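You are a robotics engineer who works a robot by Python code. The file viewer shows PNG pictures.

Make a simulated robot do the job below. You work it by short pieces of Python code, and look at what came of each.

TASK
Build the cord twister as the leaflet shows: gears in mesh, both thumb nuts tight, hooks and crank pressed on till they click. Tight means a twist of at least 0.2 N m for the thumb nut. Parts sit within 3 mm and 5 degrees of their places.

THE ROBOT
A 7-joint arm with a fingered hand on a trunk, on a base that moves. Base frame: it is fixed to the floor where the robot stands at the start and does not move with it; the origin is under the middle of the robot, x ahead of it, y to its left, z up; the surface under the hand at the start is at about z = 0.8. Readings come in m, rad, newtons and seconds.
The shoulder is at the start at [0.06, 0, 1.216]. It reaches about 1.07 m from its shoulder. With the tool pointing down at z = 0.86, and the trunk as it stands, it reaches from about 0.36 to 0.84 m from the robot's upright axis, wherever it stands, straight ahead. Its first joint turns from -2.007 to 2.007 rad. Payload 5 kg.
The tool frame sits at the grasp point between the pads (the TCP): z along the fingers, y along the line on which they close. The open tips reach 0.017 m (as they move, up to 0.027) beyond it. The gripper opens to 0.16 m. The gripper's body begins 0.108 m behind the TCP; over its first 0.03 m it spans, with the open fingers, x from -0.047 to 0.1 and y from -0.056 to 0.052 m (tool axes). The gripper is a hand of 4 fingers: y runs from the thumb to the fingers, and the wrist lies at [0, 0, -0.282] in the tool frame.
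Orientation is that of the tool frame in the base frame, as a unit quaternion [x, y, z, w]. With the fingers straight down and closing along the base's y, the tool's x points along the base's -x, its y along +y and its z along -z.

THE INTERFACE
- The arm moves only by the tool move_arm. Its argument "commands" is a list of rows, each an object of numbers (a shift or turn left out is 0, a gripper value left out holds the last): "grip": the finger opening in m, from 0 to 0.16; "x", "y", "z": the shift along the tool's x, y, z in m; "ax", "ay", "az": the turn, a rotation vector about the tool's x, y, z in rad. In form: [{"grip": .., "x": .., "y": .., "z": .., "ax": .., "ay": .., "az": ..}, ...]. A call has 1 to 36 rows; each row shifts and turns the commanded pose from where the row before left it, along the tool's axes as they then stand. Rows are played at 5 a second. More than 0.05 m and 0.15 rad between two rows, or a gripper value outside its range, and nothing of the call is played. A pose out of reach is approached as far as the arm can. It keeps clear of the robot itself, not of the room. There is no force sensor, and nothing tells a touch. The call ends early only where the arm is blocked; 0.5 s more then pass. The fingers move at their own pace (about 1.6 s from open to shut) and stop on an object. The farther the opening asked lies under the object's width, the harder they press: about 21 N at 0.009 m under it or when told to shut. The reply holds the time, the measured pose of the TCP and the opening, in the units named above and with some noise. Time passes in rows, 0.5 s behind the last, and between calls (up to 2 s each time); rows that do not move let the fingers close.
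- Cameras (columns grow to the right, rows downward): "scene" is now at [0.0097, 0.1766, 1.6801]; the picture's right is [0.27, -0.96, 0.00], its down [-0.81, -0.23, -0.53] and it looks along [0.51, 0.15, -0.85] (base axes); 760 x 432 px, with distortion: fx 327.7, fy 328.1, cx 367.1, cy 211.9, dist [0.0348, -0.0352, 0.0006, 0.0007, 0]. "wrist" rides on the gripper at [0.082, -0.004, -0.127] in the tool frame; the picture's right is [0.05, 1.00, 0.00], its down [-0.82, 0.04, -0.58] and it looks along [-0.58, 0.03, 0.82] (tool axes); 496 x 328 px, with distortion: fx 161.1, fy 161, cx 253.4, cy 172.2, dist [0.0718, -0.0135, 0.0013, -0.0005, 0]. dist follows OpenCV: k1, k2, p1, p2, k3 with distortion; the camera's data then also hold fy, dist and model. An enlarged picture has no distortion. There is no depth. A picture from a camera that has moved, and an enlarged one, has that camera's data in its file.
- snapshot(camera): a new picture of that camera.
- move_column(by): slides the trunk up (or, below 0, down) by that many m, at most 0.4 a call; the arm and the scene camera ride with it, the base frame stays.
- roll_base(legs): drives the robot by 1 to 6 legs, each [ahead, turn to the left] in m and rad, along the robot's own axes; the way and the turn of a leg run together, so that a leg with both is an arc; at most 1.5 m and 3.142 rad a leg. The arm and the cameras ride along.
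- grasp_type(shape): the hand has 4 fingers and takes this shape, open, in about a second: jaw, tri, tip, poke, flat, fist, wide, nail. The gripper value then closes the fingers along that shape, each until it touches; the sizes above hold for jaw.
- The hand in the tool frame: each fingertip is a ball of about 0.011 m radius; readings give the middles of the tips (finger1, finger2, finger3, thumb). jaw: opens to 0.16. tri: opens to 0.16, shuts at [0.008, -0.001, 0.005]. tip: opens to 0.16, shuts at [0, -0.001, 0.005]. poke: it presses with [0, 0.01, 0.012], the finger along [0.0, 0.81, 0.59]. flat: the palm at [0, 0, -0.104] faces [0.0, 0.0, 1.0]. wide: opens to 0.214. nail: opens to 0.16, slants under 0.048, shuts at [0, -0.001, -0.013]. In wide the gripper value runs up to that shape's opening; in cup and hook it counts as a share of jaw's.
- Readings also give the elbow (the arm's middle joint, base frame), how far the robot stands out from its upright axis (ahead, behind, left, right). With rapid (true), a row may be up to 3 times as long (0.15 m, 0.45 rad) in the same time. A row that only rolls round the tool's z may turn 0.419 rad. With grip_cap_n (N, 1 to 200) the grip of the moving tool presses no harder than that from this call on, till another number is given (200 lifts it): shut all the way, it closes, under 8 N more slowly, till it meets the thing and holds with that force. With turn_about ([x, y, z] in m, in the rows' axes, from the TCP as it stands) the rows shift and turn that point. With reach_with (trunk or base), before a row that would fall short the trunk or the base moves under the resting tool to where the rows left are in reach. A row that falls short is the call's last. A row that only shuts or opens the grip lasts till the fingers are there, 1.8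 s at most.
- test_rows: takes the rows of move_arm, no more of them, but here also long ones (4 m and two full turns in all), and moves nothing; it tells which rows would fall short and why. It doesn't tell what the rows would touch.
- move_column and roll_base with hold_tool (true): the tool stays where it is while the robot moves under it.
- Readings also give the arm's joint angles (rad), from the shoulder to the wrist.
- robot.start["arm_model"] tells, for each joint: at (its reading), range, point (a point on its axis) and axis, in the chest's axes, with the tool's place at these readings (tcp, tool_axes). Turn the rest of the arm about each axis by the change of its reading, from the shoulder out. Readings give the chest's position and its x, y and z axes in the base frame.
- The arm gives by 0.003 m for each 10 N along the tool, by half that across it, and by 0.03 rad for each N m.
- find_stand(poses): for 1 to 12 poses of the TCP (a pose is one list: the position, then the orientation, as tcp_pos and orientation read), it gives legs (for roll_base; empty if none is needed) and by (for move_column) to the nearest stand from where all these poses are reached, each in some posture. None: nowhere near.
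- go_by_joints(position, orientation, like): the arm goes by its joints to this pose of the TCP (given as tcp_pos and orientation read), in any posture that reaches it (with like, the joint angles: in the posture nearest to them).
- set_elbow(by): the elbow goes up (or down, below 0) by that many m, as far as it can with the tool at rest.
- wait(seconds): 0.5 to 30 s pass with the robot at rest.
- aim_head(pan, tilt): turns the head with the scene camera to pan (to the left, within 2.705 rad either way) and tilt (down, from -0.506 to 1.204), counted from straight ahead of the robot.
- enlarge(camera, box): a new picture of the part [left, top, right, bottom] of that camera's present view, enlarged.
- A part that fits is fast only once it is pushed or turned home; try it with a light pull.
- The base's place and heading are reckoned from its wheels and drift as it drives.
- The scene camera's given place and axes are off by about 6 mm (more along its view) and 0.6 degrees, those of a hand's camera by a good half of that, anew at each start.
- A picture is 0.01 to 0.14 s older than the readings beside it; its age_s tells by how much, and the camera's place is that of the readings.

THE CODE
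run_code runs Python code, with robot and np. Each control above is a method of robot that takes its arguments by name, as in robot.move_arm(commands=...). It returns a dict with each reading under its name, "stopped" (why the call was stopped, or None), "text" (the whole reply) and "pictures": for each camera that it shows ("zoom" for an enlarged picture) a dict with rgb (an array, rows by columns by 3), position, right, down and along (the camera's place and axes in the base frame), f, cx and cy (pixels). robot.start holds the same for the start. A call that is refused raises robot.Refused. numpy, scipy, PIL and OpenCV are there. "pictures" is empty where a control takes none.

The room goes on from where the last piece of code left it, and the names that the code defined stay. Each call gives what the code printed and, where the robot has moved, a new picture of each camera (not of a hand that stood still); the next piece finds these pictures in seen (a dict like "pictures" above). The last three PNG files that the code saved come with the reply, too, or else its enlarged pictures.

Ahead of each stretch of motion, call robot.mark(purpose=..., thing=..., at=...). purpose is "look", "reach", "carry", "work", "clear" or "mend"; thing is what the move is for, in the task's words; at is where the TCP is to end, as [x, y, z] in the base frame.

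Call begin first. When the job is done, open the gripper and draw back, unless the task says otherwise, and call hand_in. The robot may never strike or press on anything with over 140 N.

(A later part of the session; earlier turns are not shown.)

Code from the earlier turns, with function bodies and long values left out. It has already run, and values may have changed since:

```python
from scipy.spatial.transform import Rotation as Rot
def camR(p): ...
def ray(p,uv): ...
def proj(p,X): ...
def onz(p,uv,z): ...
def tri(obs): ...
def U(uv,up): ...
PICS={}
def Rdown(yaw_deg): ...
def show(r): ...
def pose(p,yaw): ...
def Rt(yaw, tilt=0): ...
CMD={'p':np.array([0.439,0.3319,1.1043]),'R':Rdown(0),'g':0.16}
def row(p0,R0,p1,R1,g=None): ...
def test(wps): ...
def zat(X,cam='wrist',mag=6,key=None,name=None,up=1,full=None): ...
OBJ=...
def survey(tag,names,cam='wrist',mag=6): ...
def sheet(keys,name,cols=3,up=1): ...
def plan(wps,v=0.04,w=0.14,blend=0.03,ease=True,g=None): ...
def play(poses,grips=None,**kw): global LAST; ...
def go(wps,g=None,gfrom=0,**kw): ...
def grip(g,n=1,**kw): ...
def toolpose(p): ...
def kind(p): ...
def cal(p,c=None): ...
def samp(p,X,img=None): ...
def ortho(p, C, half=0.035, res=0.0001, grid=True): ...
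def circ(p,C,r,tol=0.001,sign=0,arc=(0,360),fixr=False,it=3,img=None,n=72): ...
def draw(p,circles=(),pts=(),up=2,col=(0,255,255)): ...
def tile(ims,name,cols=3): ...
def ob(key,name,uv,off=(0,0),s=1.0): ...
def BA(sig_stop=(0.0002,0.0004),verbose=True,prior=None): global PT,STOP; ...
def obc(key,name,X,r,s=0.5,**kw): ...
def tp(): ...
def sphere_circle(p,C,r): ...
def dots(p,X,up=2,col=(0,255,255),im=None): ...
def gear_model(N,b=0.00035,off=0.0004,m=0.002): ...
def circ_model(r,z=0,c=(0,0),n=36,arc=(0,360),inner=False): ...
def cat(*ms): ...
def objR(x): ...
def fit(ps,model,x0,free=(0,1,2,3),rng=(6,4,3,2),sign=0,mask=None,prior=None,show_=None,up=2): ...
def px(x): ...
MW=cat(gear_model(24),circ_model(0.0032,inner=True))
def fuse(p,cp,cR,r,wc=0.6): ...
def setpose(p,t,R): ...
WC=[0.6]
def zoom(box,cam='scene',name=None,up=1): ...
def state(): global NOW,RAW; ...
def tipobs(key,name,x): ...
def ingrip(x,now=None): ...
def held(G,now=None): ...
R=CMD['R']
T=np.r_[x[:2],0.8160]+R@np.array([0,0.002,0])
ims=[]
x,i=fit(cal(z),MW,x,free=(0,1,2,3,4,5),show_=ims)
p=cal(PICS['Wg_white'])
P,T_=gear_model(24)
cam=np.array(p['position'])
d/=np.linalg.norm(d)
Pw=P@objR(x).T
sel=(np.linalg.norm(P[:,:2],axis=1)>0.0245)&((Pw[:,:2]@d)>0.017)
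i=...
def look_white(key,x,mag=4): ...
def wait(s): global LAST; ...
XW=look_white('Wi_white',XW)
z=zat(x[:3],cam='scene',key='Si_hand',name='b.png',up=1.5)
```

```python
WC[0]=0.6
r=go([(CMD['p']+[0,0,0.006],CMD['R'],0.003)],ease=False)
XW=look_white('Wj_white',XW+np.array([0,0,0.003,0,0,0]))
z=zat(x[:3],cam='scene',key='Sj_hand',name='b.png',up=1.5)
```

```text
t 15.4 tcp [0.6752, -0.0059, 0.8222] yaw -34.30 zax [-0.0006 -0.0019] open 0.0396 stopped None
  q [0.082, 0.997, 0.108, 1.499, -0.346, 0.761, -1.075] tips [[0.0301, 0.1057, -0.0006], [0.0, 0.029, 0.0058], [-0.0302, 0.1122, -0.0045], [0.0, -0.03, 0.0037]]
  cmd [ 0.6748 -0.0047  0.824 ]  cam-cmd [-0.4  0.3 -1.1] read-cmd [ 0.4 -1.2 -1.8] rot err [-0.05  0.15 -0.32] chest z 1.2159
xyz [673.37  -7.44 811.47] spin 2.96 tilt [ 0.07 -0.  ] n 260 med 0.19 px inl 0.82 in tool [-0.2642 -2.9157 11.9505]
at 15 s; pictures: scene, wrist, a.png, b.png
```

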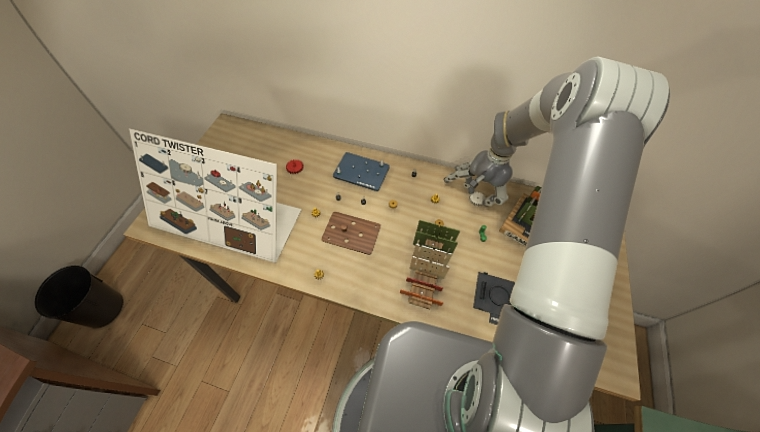

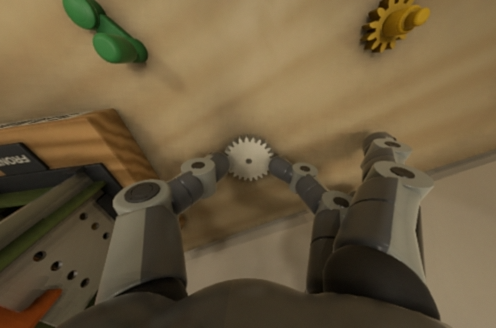

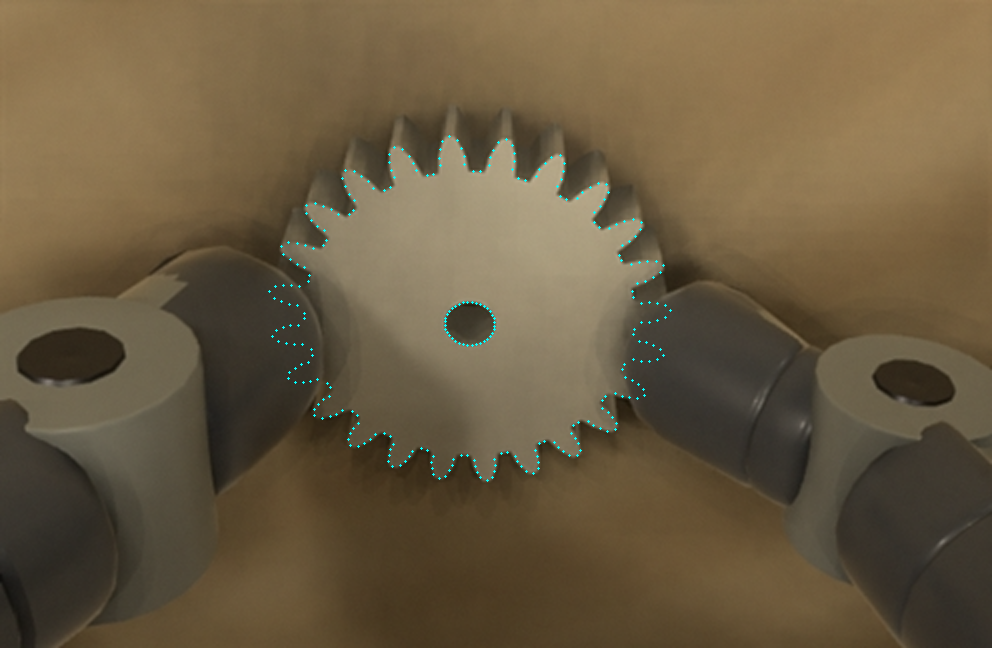

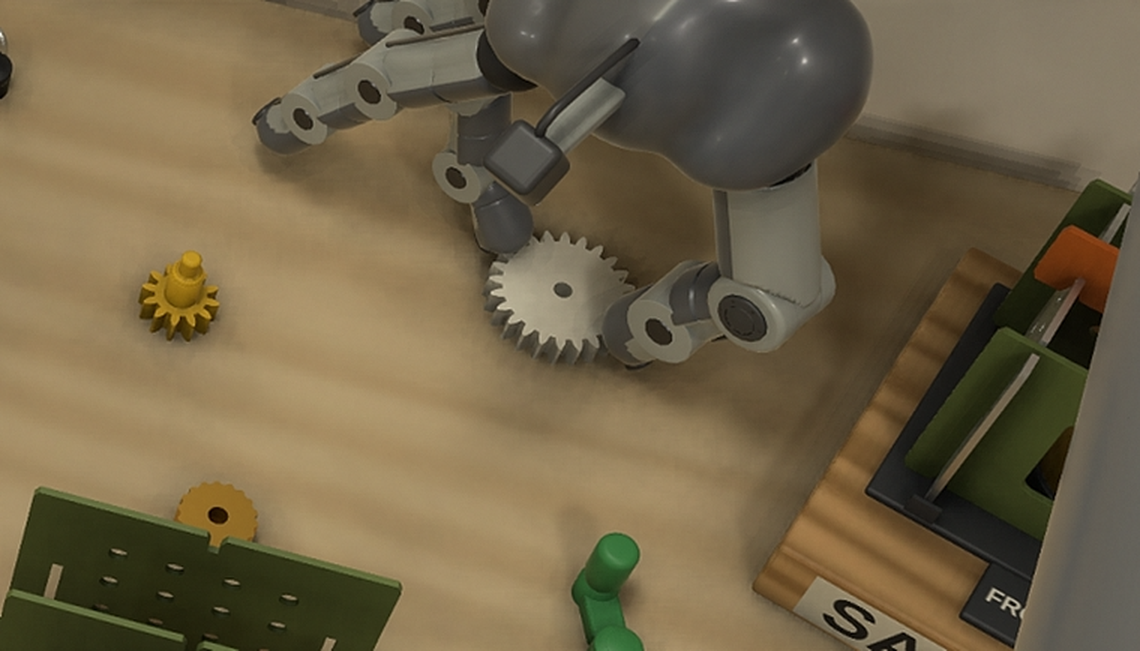

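```python
robot.mark(purpose='mend',thing='white gear',at=[0.674,-0.005,0.86])
r=go([(np.r_[CMD['p'][:2],0.86],CMD['R'],0.015)],g=0.06)
LAST=robot.grasp_type(shape='nail'); show(LAST)
r=grip(0.056)
def handpics(tag):
    t,R=NOW
    z=zat(t,mag=3,key='W%s_hand'%tag,name='a.png',up=2)
    z=zat(t,cam='scene',key='S%s_hand'%tag,name='b.png',up=2)
handpics('k')
```

```text
t 16.7 tcp [0.6746, -0.0054, 0.8596] yaw -34.30 zax [ 0.0019 -0.0006] open 0.0593 stopped None
  q [0.087, 0.925, 0.113, 1.525, -0.354, 0.813, -1.094] tips [[0.0295, 0.1243, -0.0153], [0.0002, 0.0399, 0.0059], [-0.0296, 0.1223, -0.0122], [0.0001, -0.0423, 0.004]]
  cmd [ 0.6748 -0.0047  0.86  ]  cam-cmd [ 0.1 -0.7 -0.9] read-cmd [-0.2 -0.7 -0.4] rot err [ 0.06 -0.   -0.22] chest z 1.2159
t 17.6 tcp [0.6745, -0.0054, 0.8594] yaw -34.30 zax [-0.0006 -0.0019] open 0.1594 stopped None
  q [0.087, 0.927, 0.113, 1.524, -0.354, 0.815, -1.094] tips [[0.0295, 0.1243, -0.0153], [0.0001, 0.0886, 0.0068], [-0.0302, 0.125, -0.0155], [0.0001, -0.0903, 0.0051]]
t 20.3 tcp [0.6745, -0.0054, 0.8594] yaw -34.30 zax [-0.0006 -0.0019] open 0.057 stopped None
  q [0.087, 0.927, 0.113, 1.524, -0.354, 0.815, -1.094] tips [[0.0304, 0.1212, -0.0109], [0.0, 0.0383, -0.0058], [-0.0303, 0.1215, -0.0107], [-0.0001, -0.0412, -0.0061]]
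  cmd [ 0.6748 -0.0047  0.86  ]  cam-cmd [ 0.  -0.7 -1.2] read-cmd [-0.3 -0.7 -0.6] rot err [ 0.05  0.04 -0.22] chest z 1.2159
at 20 s; pictures: scene, wrist, a.png, b.png
```

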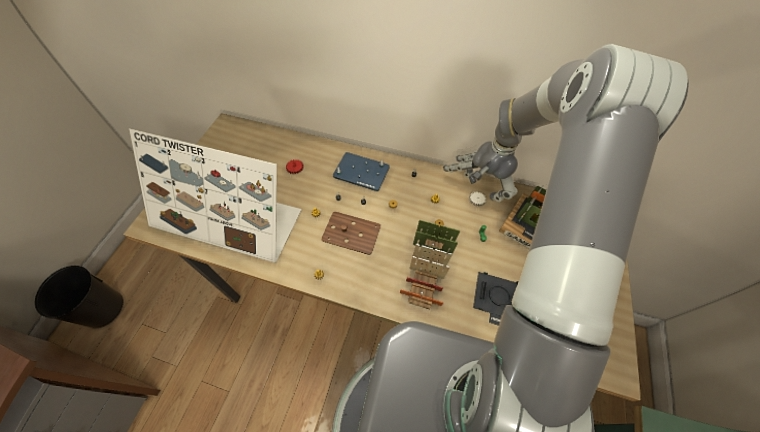

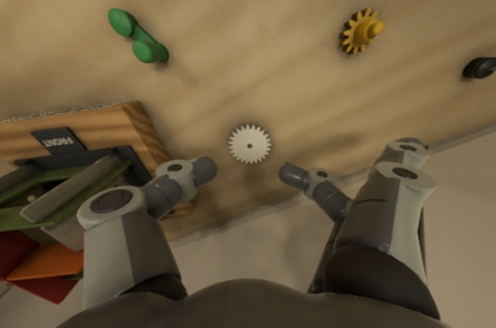

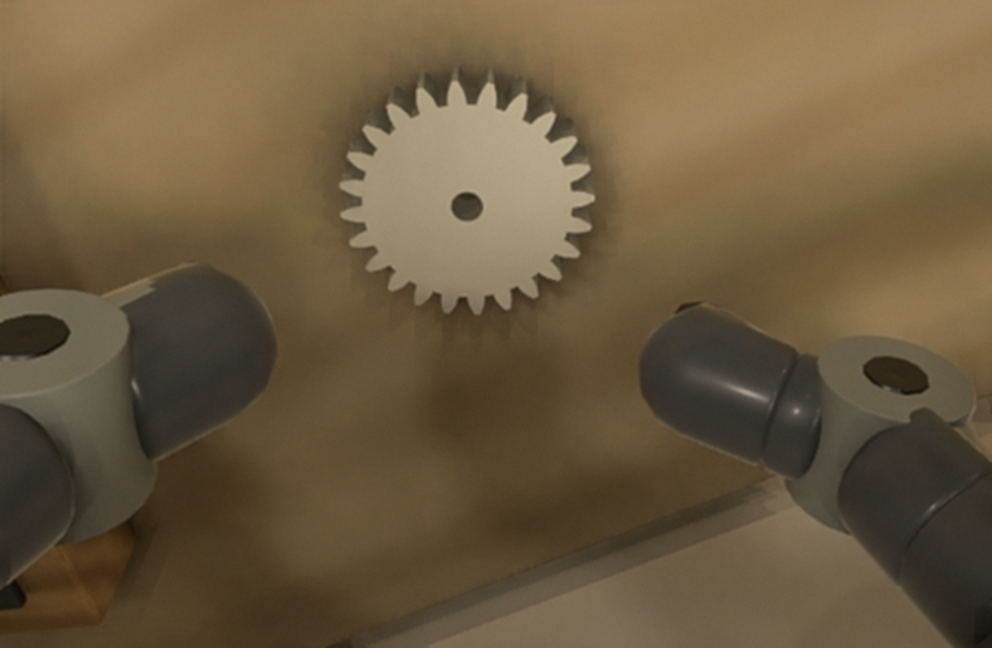

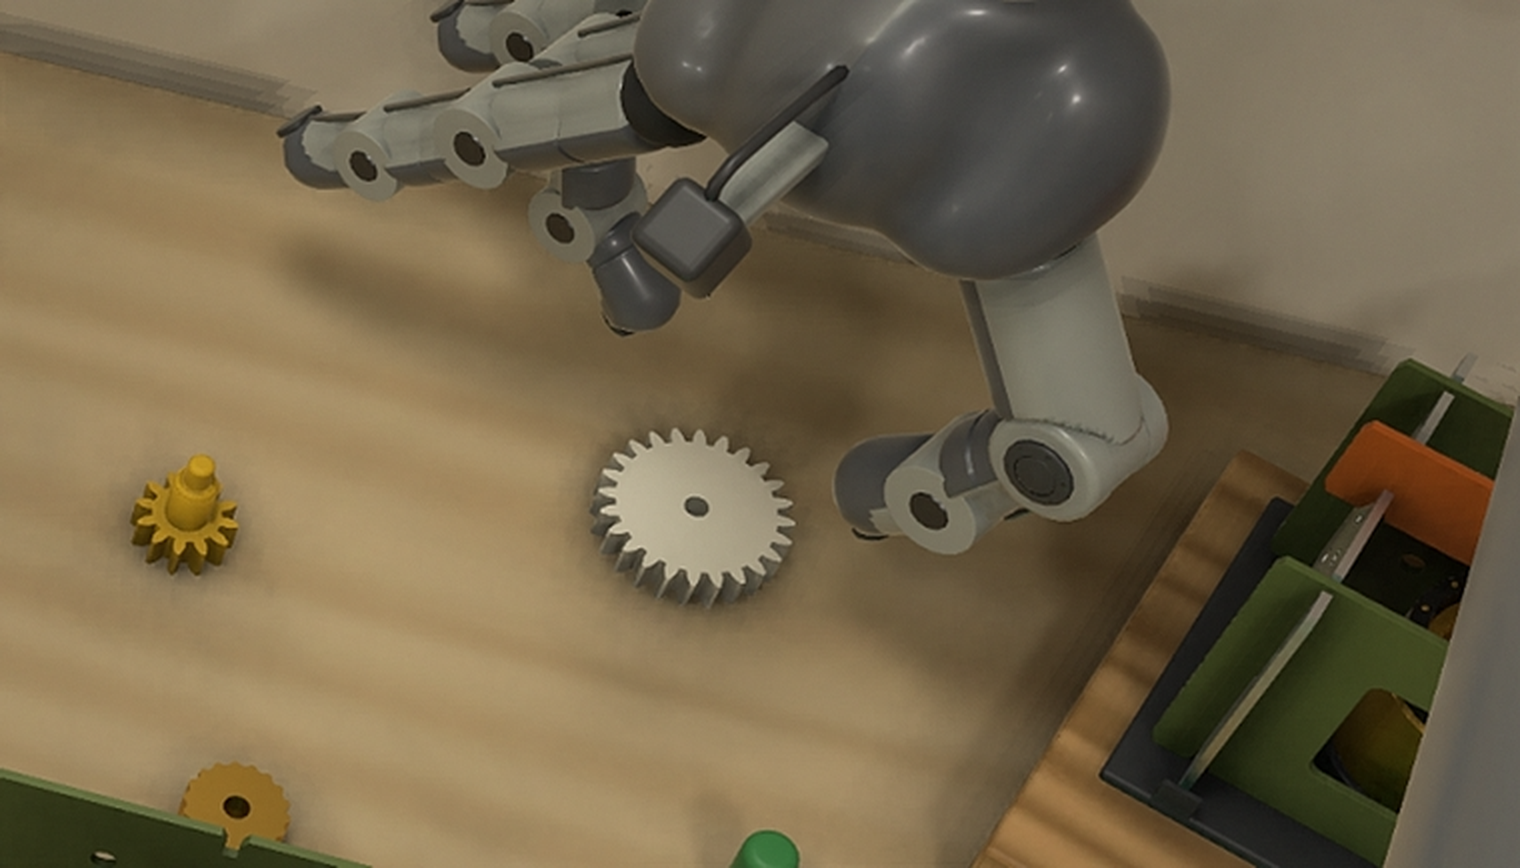

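```python
def tippics(tag):
    t,R=NOW; tips=np.array(LAST['fingertips']); ims=[];ims2=[]
    for i in (3,1):
        C=t+R@tips[i]; z=zat(C,key='W%s_tip%d'%(tag,i)); ims.append(dots(cal(z),sphere_circle(cal(z),C,0.0122 if i==3 else 0.011),up=1.6))
    z=zat(t,cam='scene',key='S%s_hand'%tag); q=cal(z)
    for i in (3,1,0):
        C=t+R@tips[i]; im=dots(q,sphere_circle(q,C,0.0122 if i==3 else 0.011)[::2],up=5); u,v=((proj(q,C)[0]+.5)*5).astype(int)
        ims2.append(im[max(v-250,0):v+250,max(u-260,0):u+260])
    tile(ims,'a.png',2); tile(ims2,'b.png',3)
tippics('k')
```

```text
at 20 s; pictures: a.png, b.png
```

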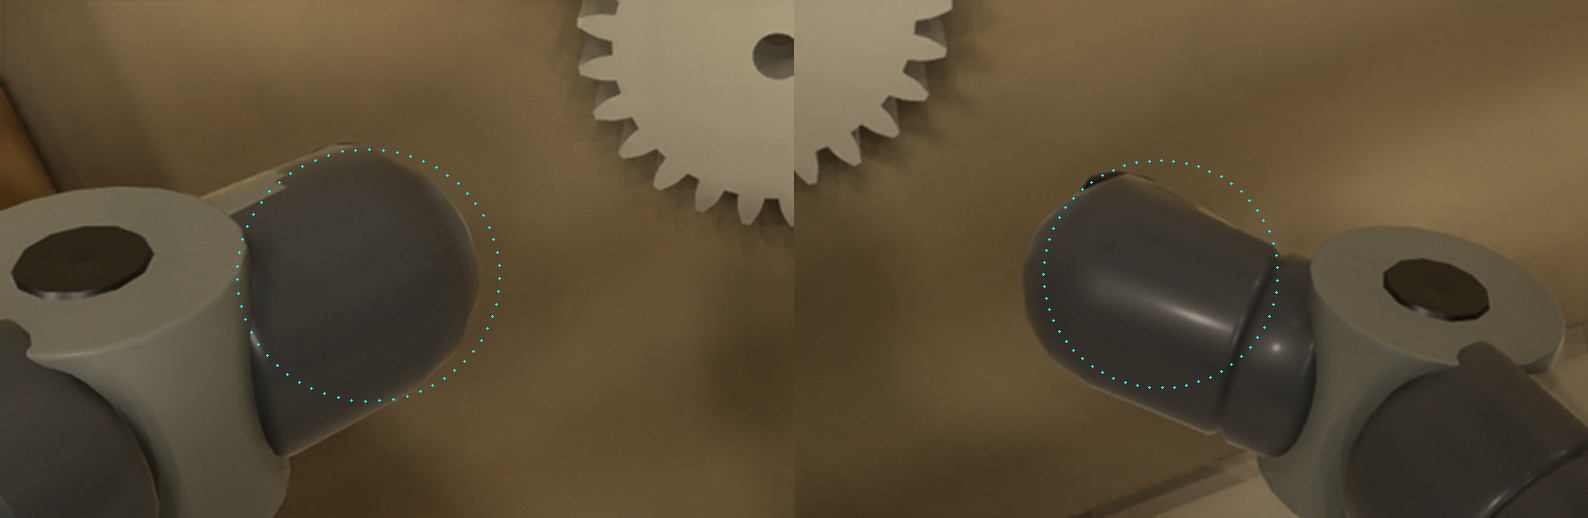

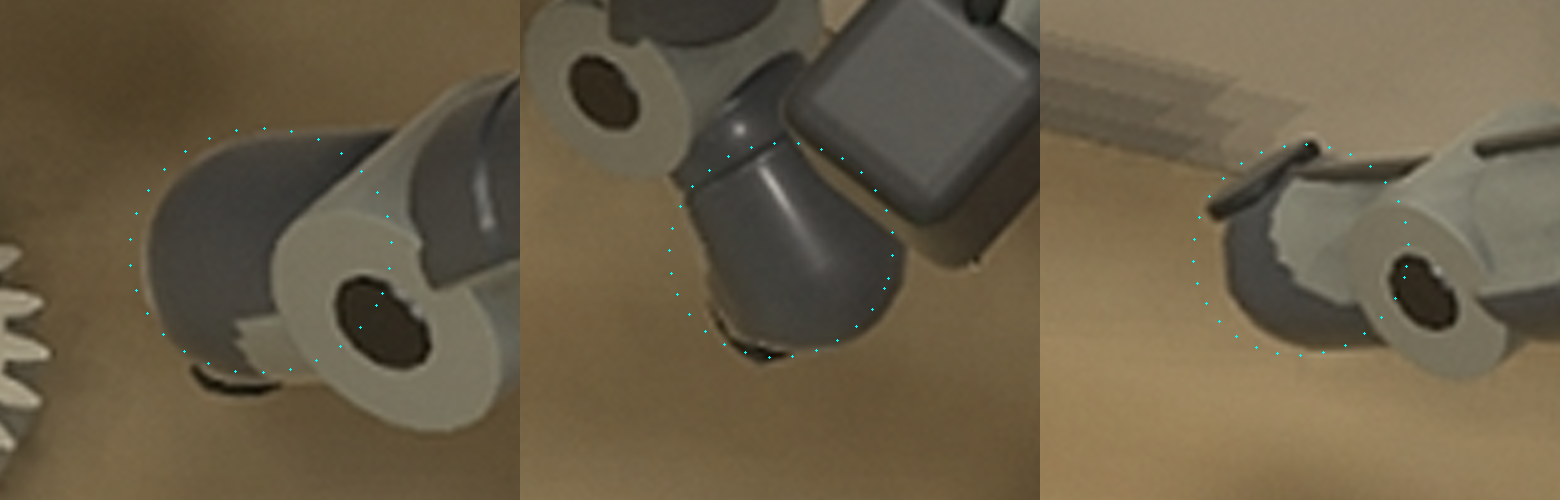

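```python
XW=look_white('Wk_white',np.r_[XW[:2],0.8114,XW[3],0,0],mag=5)
R=CMD['R']; T=np.r_[XW[:2],0.8020]+R@np.array([0,0.0025,0])
robot.mark(purpose='mend',thing='white gear',at=T.tolist())
r=go([(T+[0,0,0.018],R,0.015),(T,R,0.004)],g=0.053,blend=0.003)
WC[0]=0.2; state()
XW=look_white('Wl_white',XW)
tippics('l'); z=zat(XW[:3],key='Wl_white',mag=4,name='c.png',up=2)
```

```text
xyz [673.93  -7.66 811.78] spin 3.01 tilt [ 0.08 -0.01] n 300 med 0.17 px inl 0.82 in tool [-0.8415 -2.6731 47.8659]
t 22.4 tcp [0.6739, -0.0057, 0.8036] yaw -34.30 zax [-0.0006 -0.0019] open 0.0527 stopped None
  q [0.082, 1.037, 0.105, 1.48, -0.347, 0.737, -1.065] tips [[0.0303, 0.1235, -0.0155], [-0.0004, 0.0369, -0.0077], [-0.0305, 0.1248, -0.0156], [-0.0001, -0.0386, -0.0099]]
  cmd [ 0.6753 -0.0056  0.802 ]  cam-cmd [-0.6 -0.8  1.1] read-cmd [-1.4 -0.1  1.6] rot err [-0.14  0.12 -0.29] chest z 1.216
  cmd [ 0.6753 -0.0056  0.802 ]  cam-cmd [-0.6 -0.8  1.1] read-cmd [-1.4 -0.1  1.6] rot err [-0.14  0.12 -0.29] chest z 1.216
xyz [672.93  -7.4  810.73] spin 3.02 tilt [0.1  0.01] n 299 med 0.20 px inl 0.82 in tool [ 0.4736 -2.1012 -7.652 ]
at 22 s; pictures: scene, wrist, a.png, b.png, c.png
```

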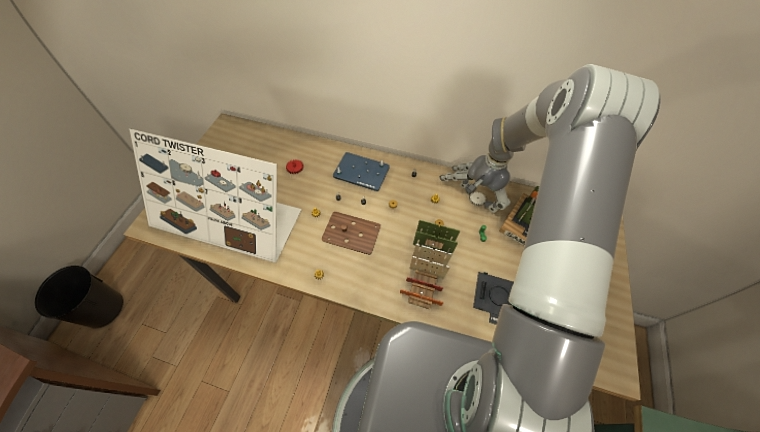

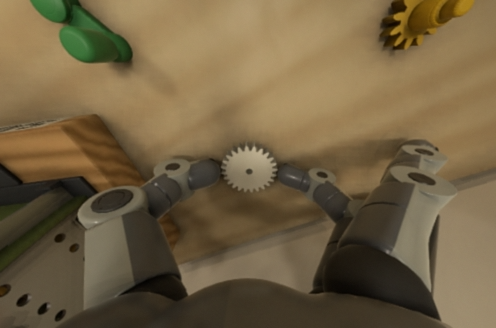

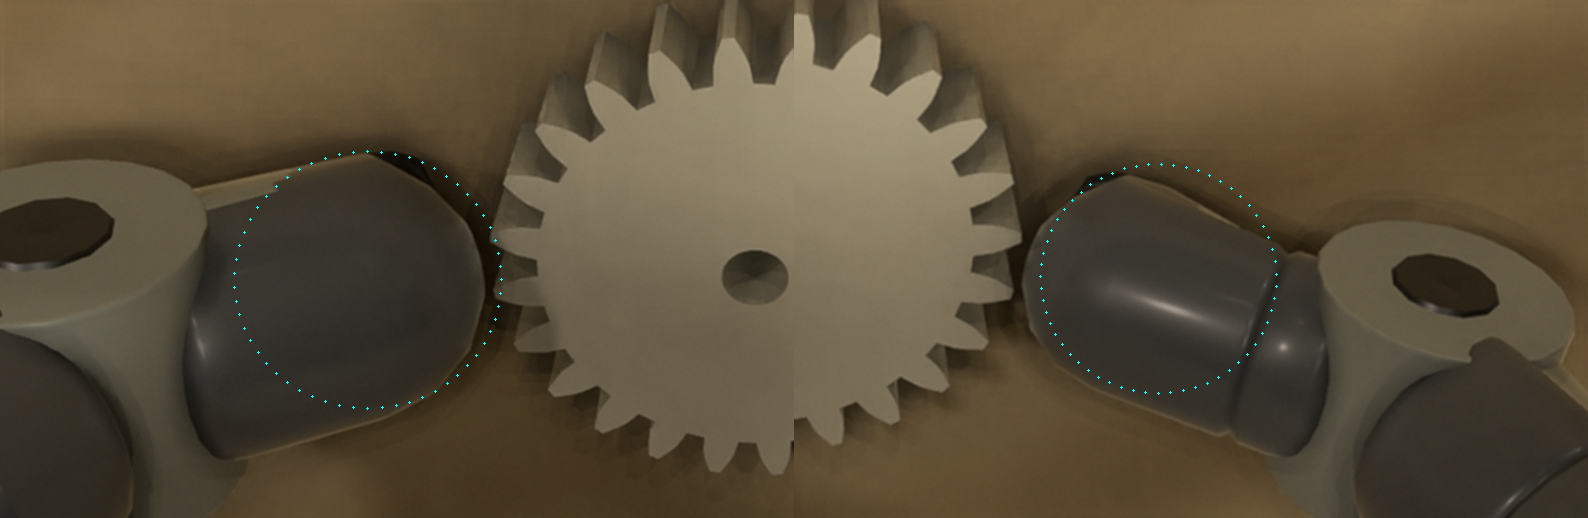

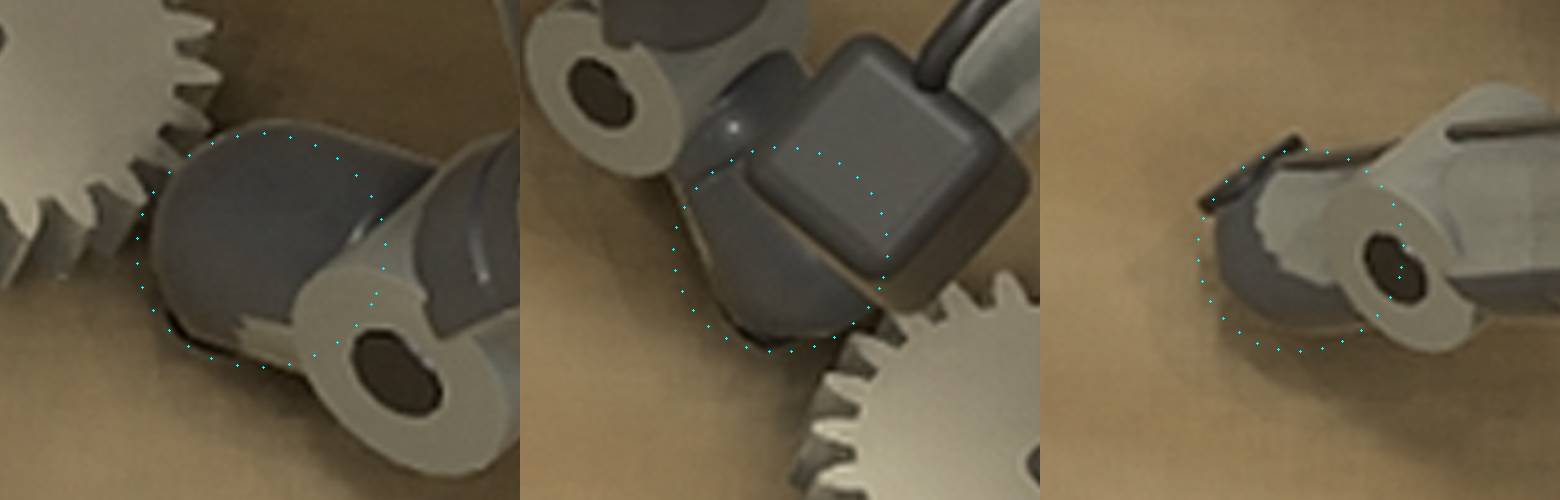

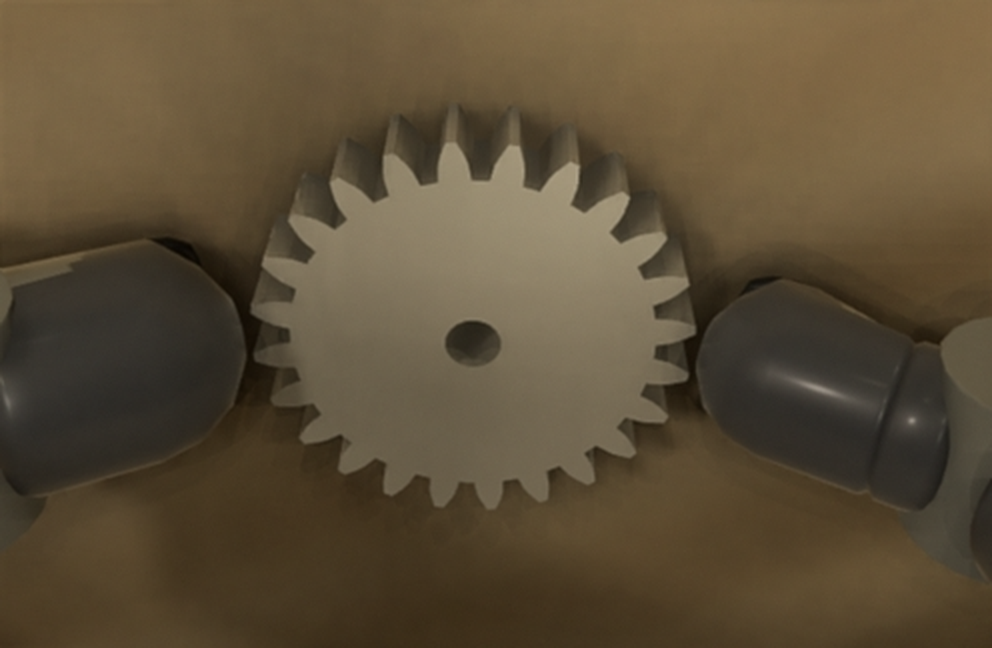

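```python
p0=CMD['p'].copy(); R=CMD['R']
r=play([(p0-[0,0,d],R) for d in (0.0015,0.003,0.003,0.003)],[0.0]*4,grip_cap_n=3)
XW=look_white('Wm_white',XW)
z=zat(XW[:3],cam='scene',key='Sm_hand',name='b.png',up=1.5)
```

```text
t 23.7 tcp [0.675, -0.0041, 0.8011] yaw -34.19 zax [0.0075 0.004 ] open 0.0472 stopped None
  q [0.087, 1.042, 0.11, 1.484, -0.342, 0.719, -1.065] tips [[0.0293, 0.1166, -0.0076], [-0.0005, 0.0328, -0.0107], [-0.0301, 0.1164, -0.0087], [-0.0007, -0.0363, -0.0138]]
  cmd [ 0.6753 -0.0056  0.799 ]  cam-cmd [0.8 0.3 0.8] read-cmd [-0.3  1.5  2.1] rot err [ 0.22 -0.39 -0.31] chest z 1.2159
xyz [673.6   -7.03 811.35] spin 2.81 tilt [-0.07 -0.11] n 290 med 0.20 px inl 0.81 in tool [  0.3264  -2.7805 -11.1861]
at 24 s; pictures: scene, wrist, a.png, b.png
```

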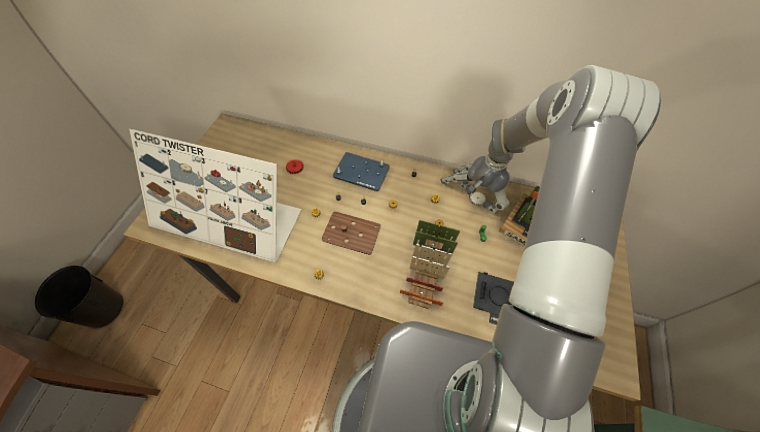

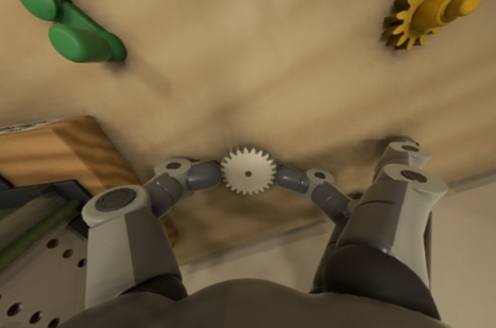

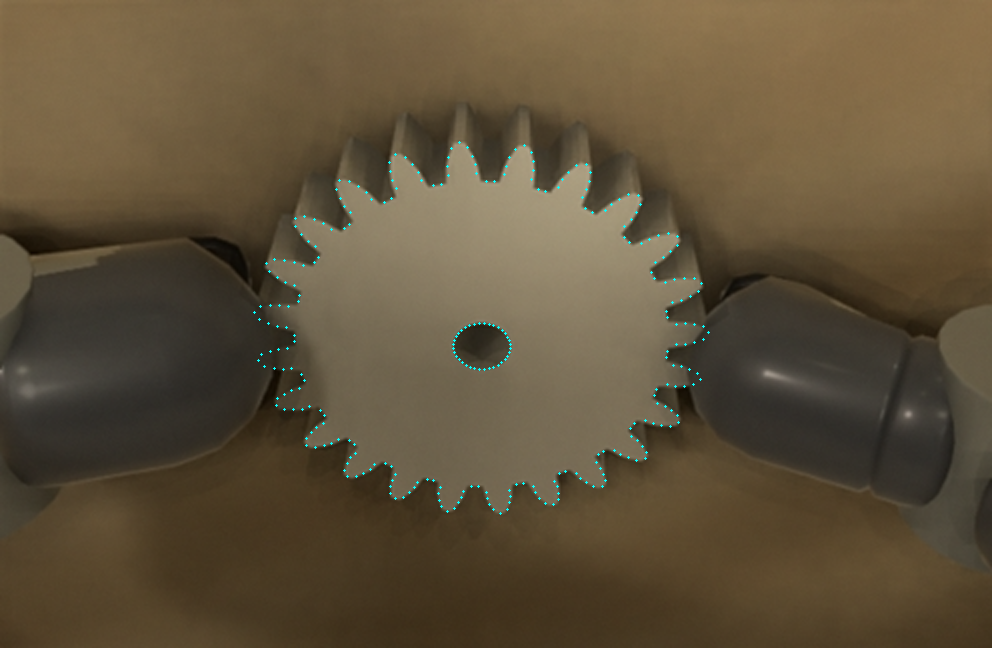

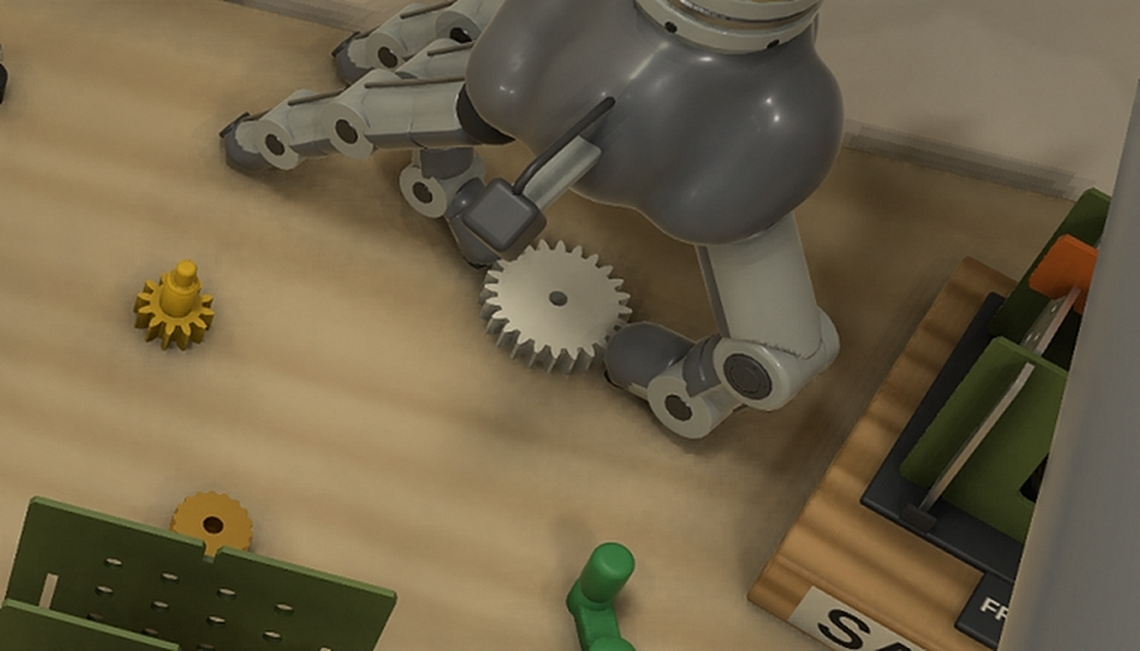

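```python
WC[0]=0.6
r=go([(CMD['p']+[0,0,0.009],CMD['R'],0.0045)],ease=False)
XW=look_white('Wn_white',XW+np.array([0,0,0.004,0,0,0]))
z=zat(XW[:3],cam='scene',key='Sn_hand',name='b.png',up=1.5)
```

```text
t 24.5 tcp [0.6747, -0.0059, 0.8061] yaw -34.30 zax [0. 0.] open 0.0471 stopped None
  q [0.086, 1.028, 0.108, 1.487, -0.347, 0.738, -1.066] tips [[0.0307, 0.1112, -0.004], [-0.0005, 0.0328, -0.0107], [-0.0296, 0.1109, -0.0035], [0.0004, -0.0361, -0.0138]]
  cmd [ 0.6753 -0.0056  0.808 ]  cam-cmd [-0.4 -0.4 -1.2] read-cmd [-0.6 -0.3 -1.9] rot err [ 0.11  0.03 -0.15] chest z 1.2159
xyz [673.52  -7.59 819.08] spin 2.85 tilt [-1.32  1.41] n 289 med 0.20 px inl 0.80 in tool [  0.2901  -2.4456 -11.6983]
at 24 s; pictures: scene, wrist, a.png, b.png
```

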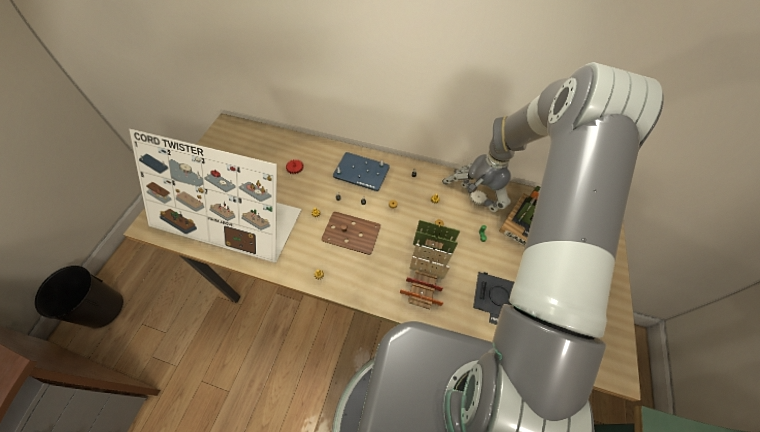

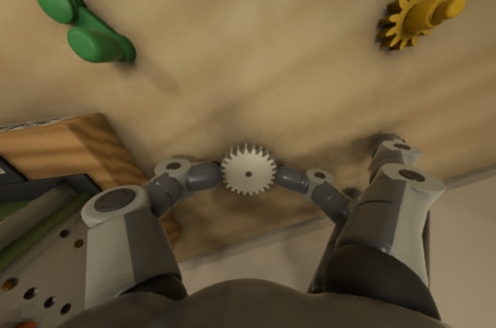

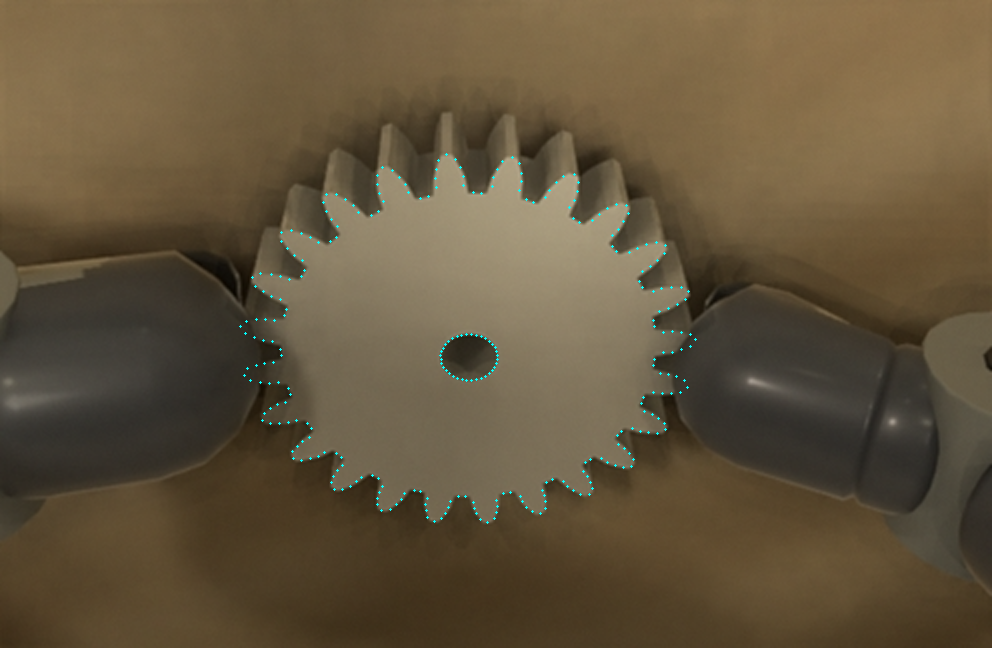

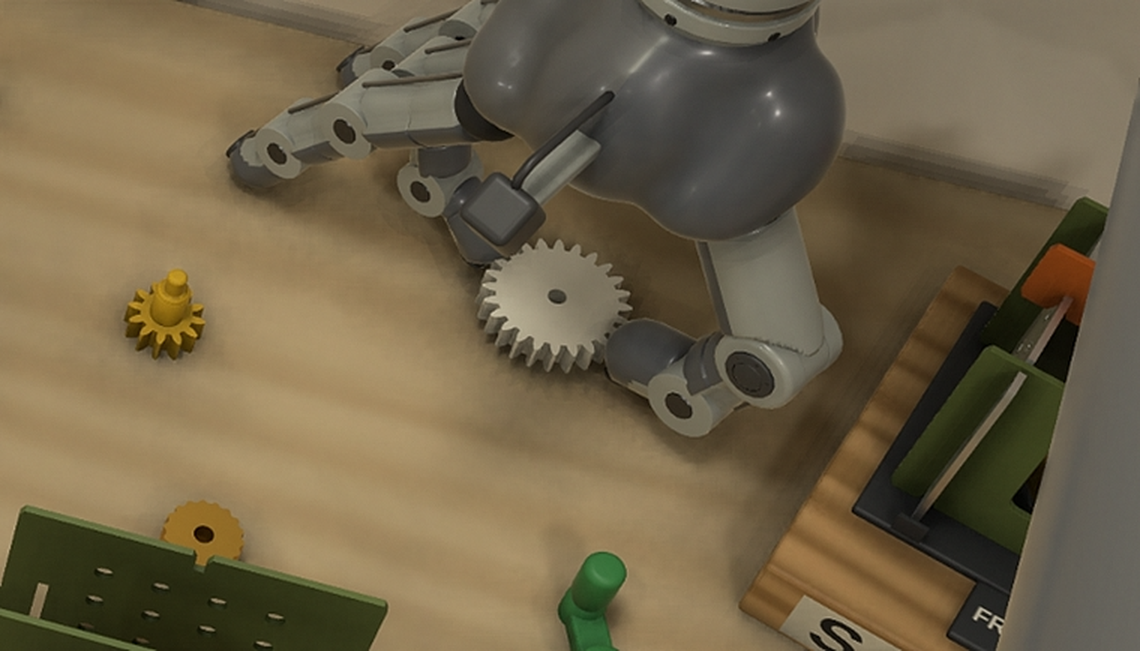

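```python
r=wait(1.0)
XW=look_white('Wo_white',XW)
```

```text
t 25.5 tcp [0.6747, -0.0059, 0.8059] yaw -34.30 zax [-0.0025 -0.0013] open 0.0471 stopped None
  q [0.084, 1.028, 0.108, 1.487, -0.347, 0.74, -1.066] tips [[0.0307, 0.1112, -0.004], [-0.0005, 0.0328, -0.0107], [-0.0296, 0.1109, -0.0035], [0.0004, -0.0361, -0.0138]]
  cmd [ 0.6753 -0.0056  0.808 ]  cam-cmd [-0.4 -0.4 -1.3] read-cmd [-0.6 -0.3 -2.1] rot err [ 0.06  0.09 -0.15] chest z 1.2159
xyz [673.51  -7.58 819.01] spin 2.85 tilt [-1.3   1.44] n 289 med 0.22 px inl 0.80 in tool [  0.3013  -2.4505 -11.6938]
at 25 s; pictures: scene, wrist, a.png
```

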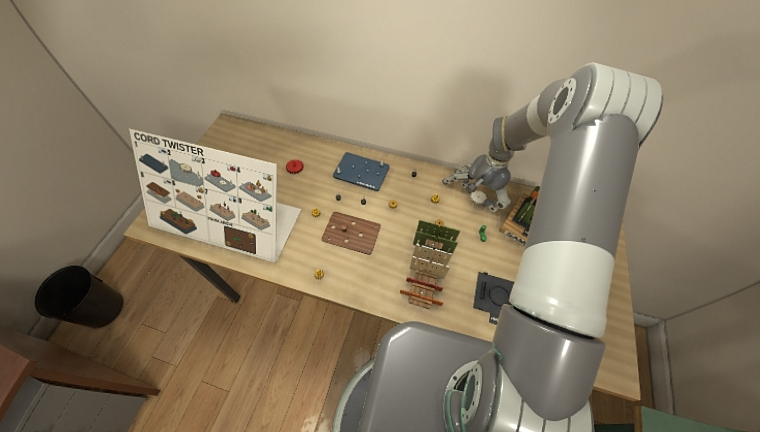

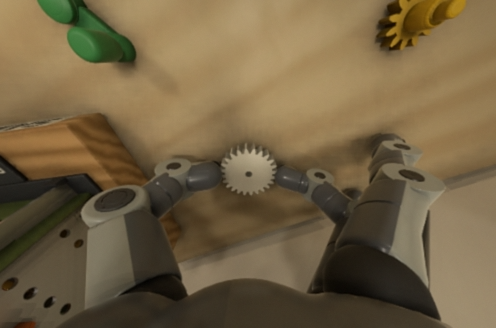

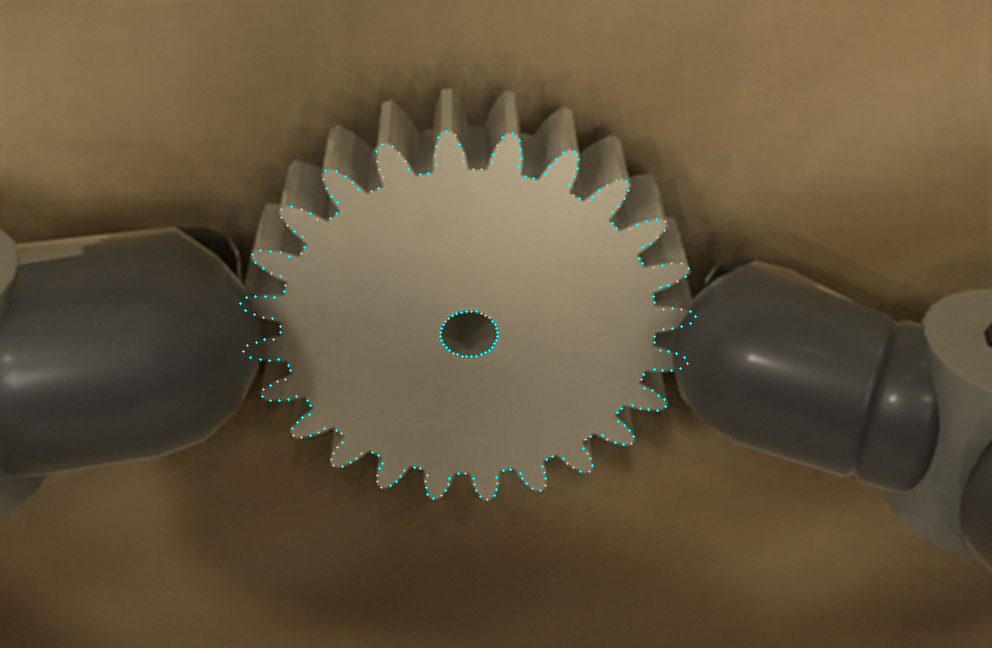

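```python
def toolfor(G,X,R0,up=(0,0,1.)):
    a=R0@G[1][:,2]; up=np.array(up)/np.linalg.norm(up); w=np.cross(a,up); s=np.linalg.norm(w)
    R=Rot.from_rotvec(w/s*np.arcsin(s)).as_matrix()@R0 if s>1e-9 else R0
    return np.array(X)-R@G[0],R
GW=ingrip(XW)
T,R=toolfor(GW,np.r_[0.6853,0.3598,0.877],Rt(-37))
robot.mark(purpose='carry',thing='white gear',at=[float(T[0]),float(T[1]),0.811])
r=go([(np.r_[CMD['p'][:2],0.878],CMD['R'],0.018),(np.r_[T[0],T[1]-0.02,0.878],R,0.035),(T,R,0.02)],blend=0.025)
XW=look_white('Wp_white',held(GW))
OBJ.update({k:PT[k] for k in ('pinC','pinNear','pinEnd','pinR','pinFar')})
survey('Wp',['pinC','pinNear','pinEnd','pinR','pinFar','stud1','stud2','hook1','hook2','nut1','hook3'])
sheet(['Wp_'+n for n in ['pinC','pinNear','pinEnd','pinR','pinFar','stud1','stud2','hook1','hook2','nut1','hook3']],'b.png')
z=zat(OBJ['base'],cam='scene',key='Sp_base',name='c.png',up=1.5)
```

```text
t 29.1 tcp [0.6867, 0.362, 0.864] yaw -36.97 zax [0.0266 0.0227] open 0.0471 stopped None
  q [-0.473, 1.15, 0.096, 1.033, -0.398, 1.087, -0.648] tips [[0.0307, 0.1112, -0.004], [-0.0005, 0.0328, -0.0107], [-0.0296, 0.1109, -0.0035], [0.0004, -0.0361, -0.0138]]
  cmd [0.6873 0.3618 0.8654]  cam-cmd [-0.5 -0.7 -0.7] read-cmd [-0.6  0.2 -1.4] rot err [-0.08 -0.09  0.03] chest z 1.2159
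xyz [685.21 359.64 876.48] spin 0.07 tilt [0.14 0.29] n 288 med 0.21 px inl 0.80 in tool [  0.1587  -2.4205 -11.5814]
at 29 s; pictures: scene, wrist, a.png, b.png, c.png
```

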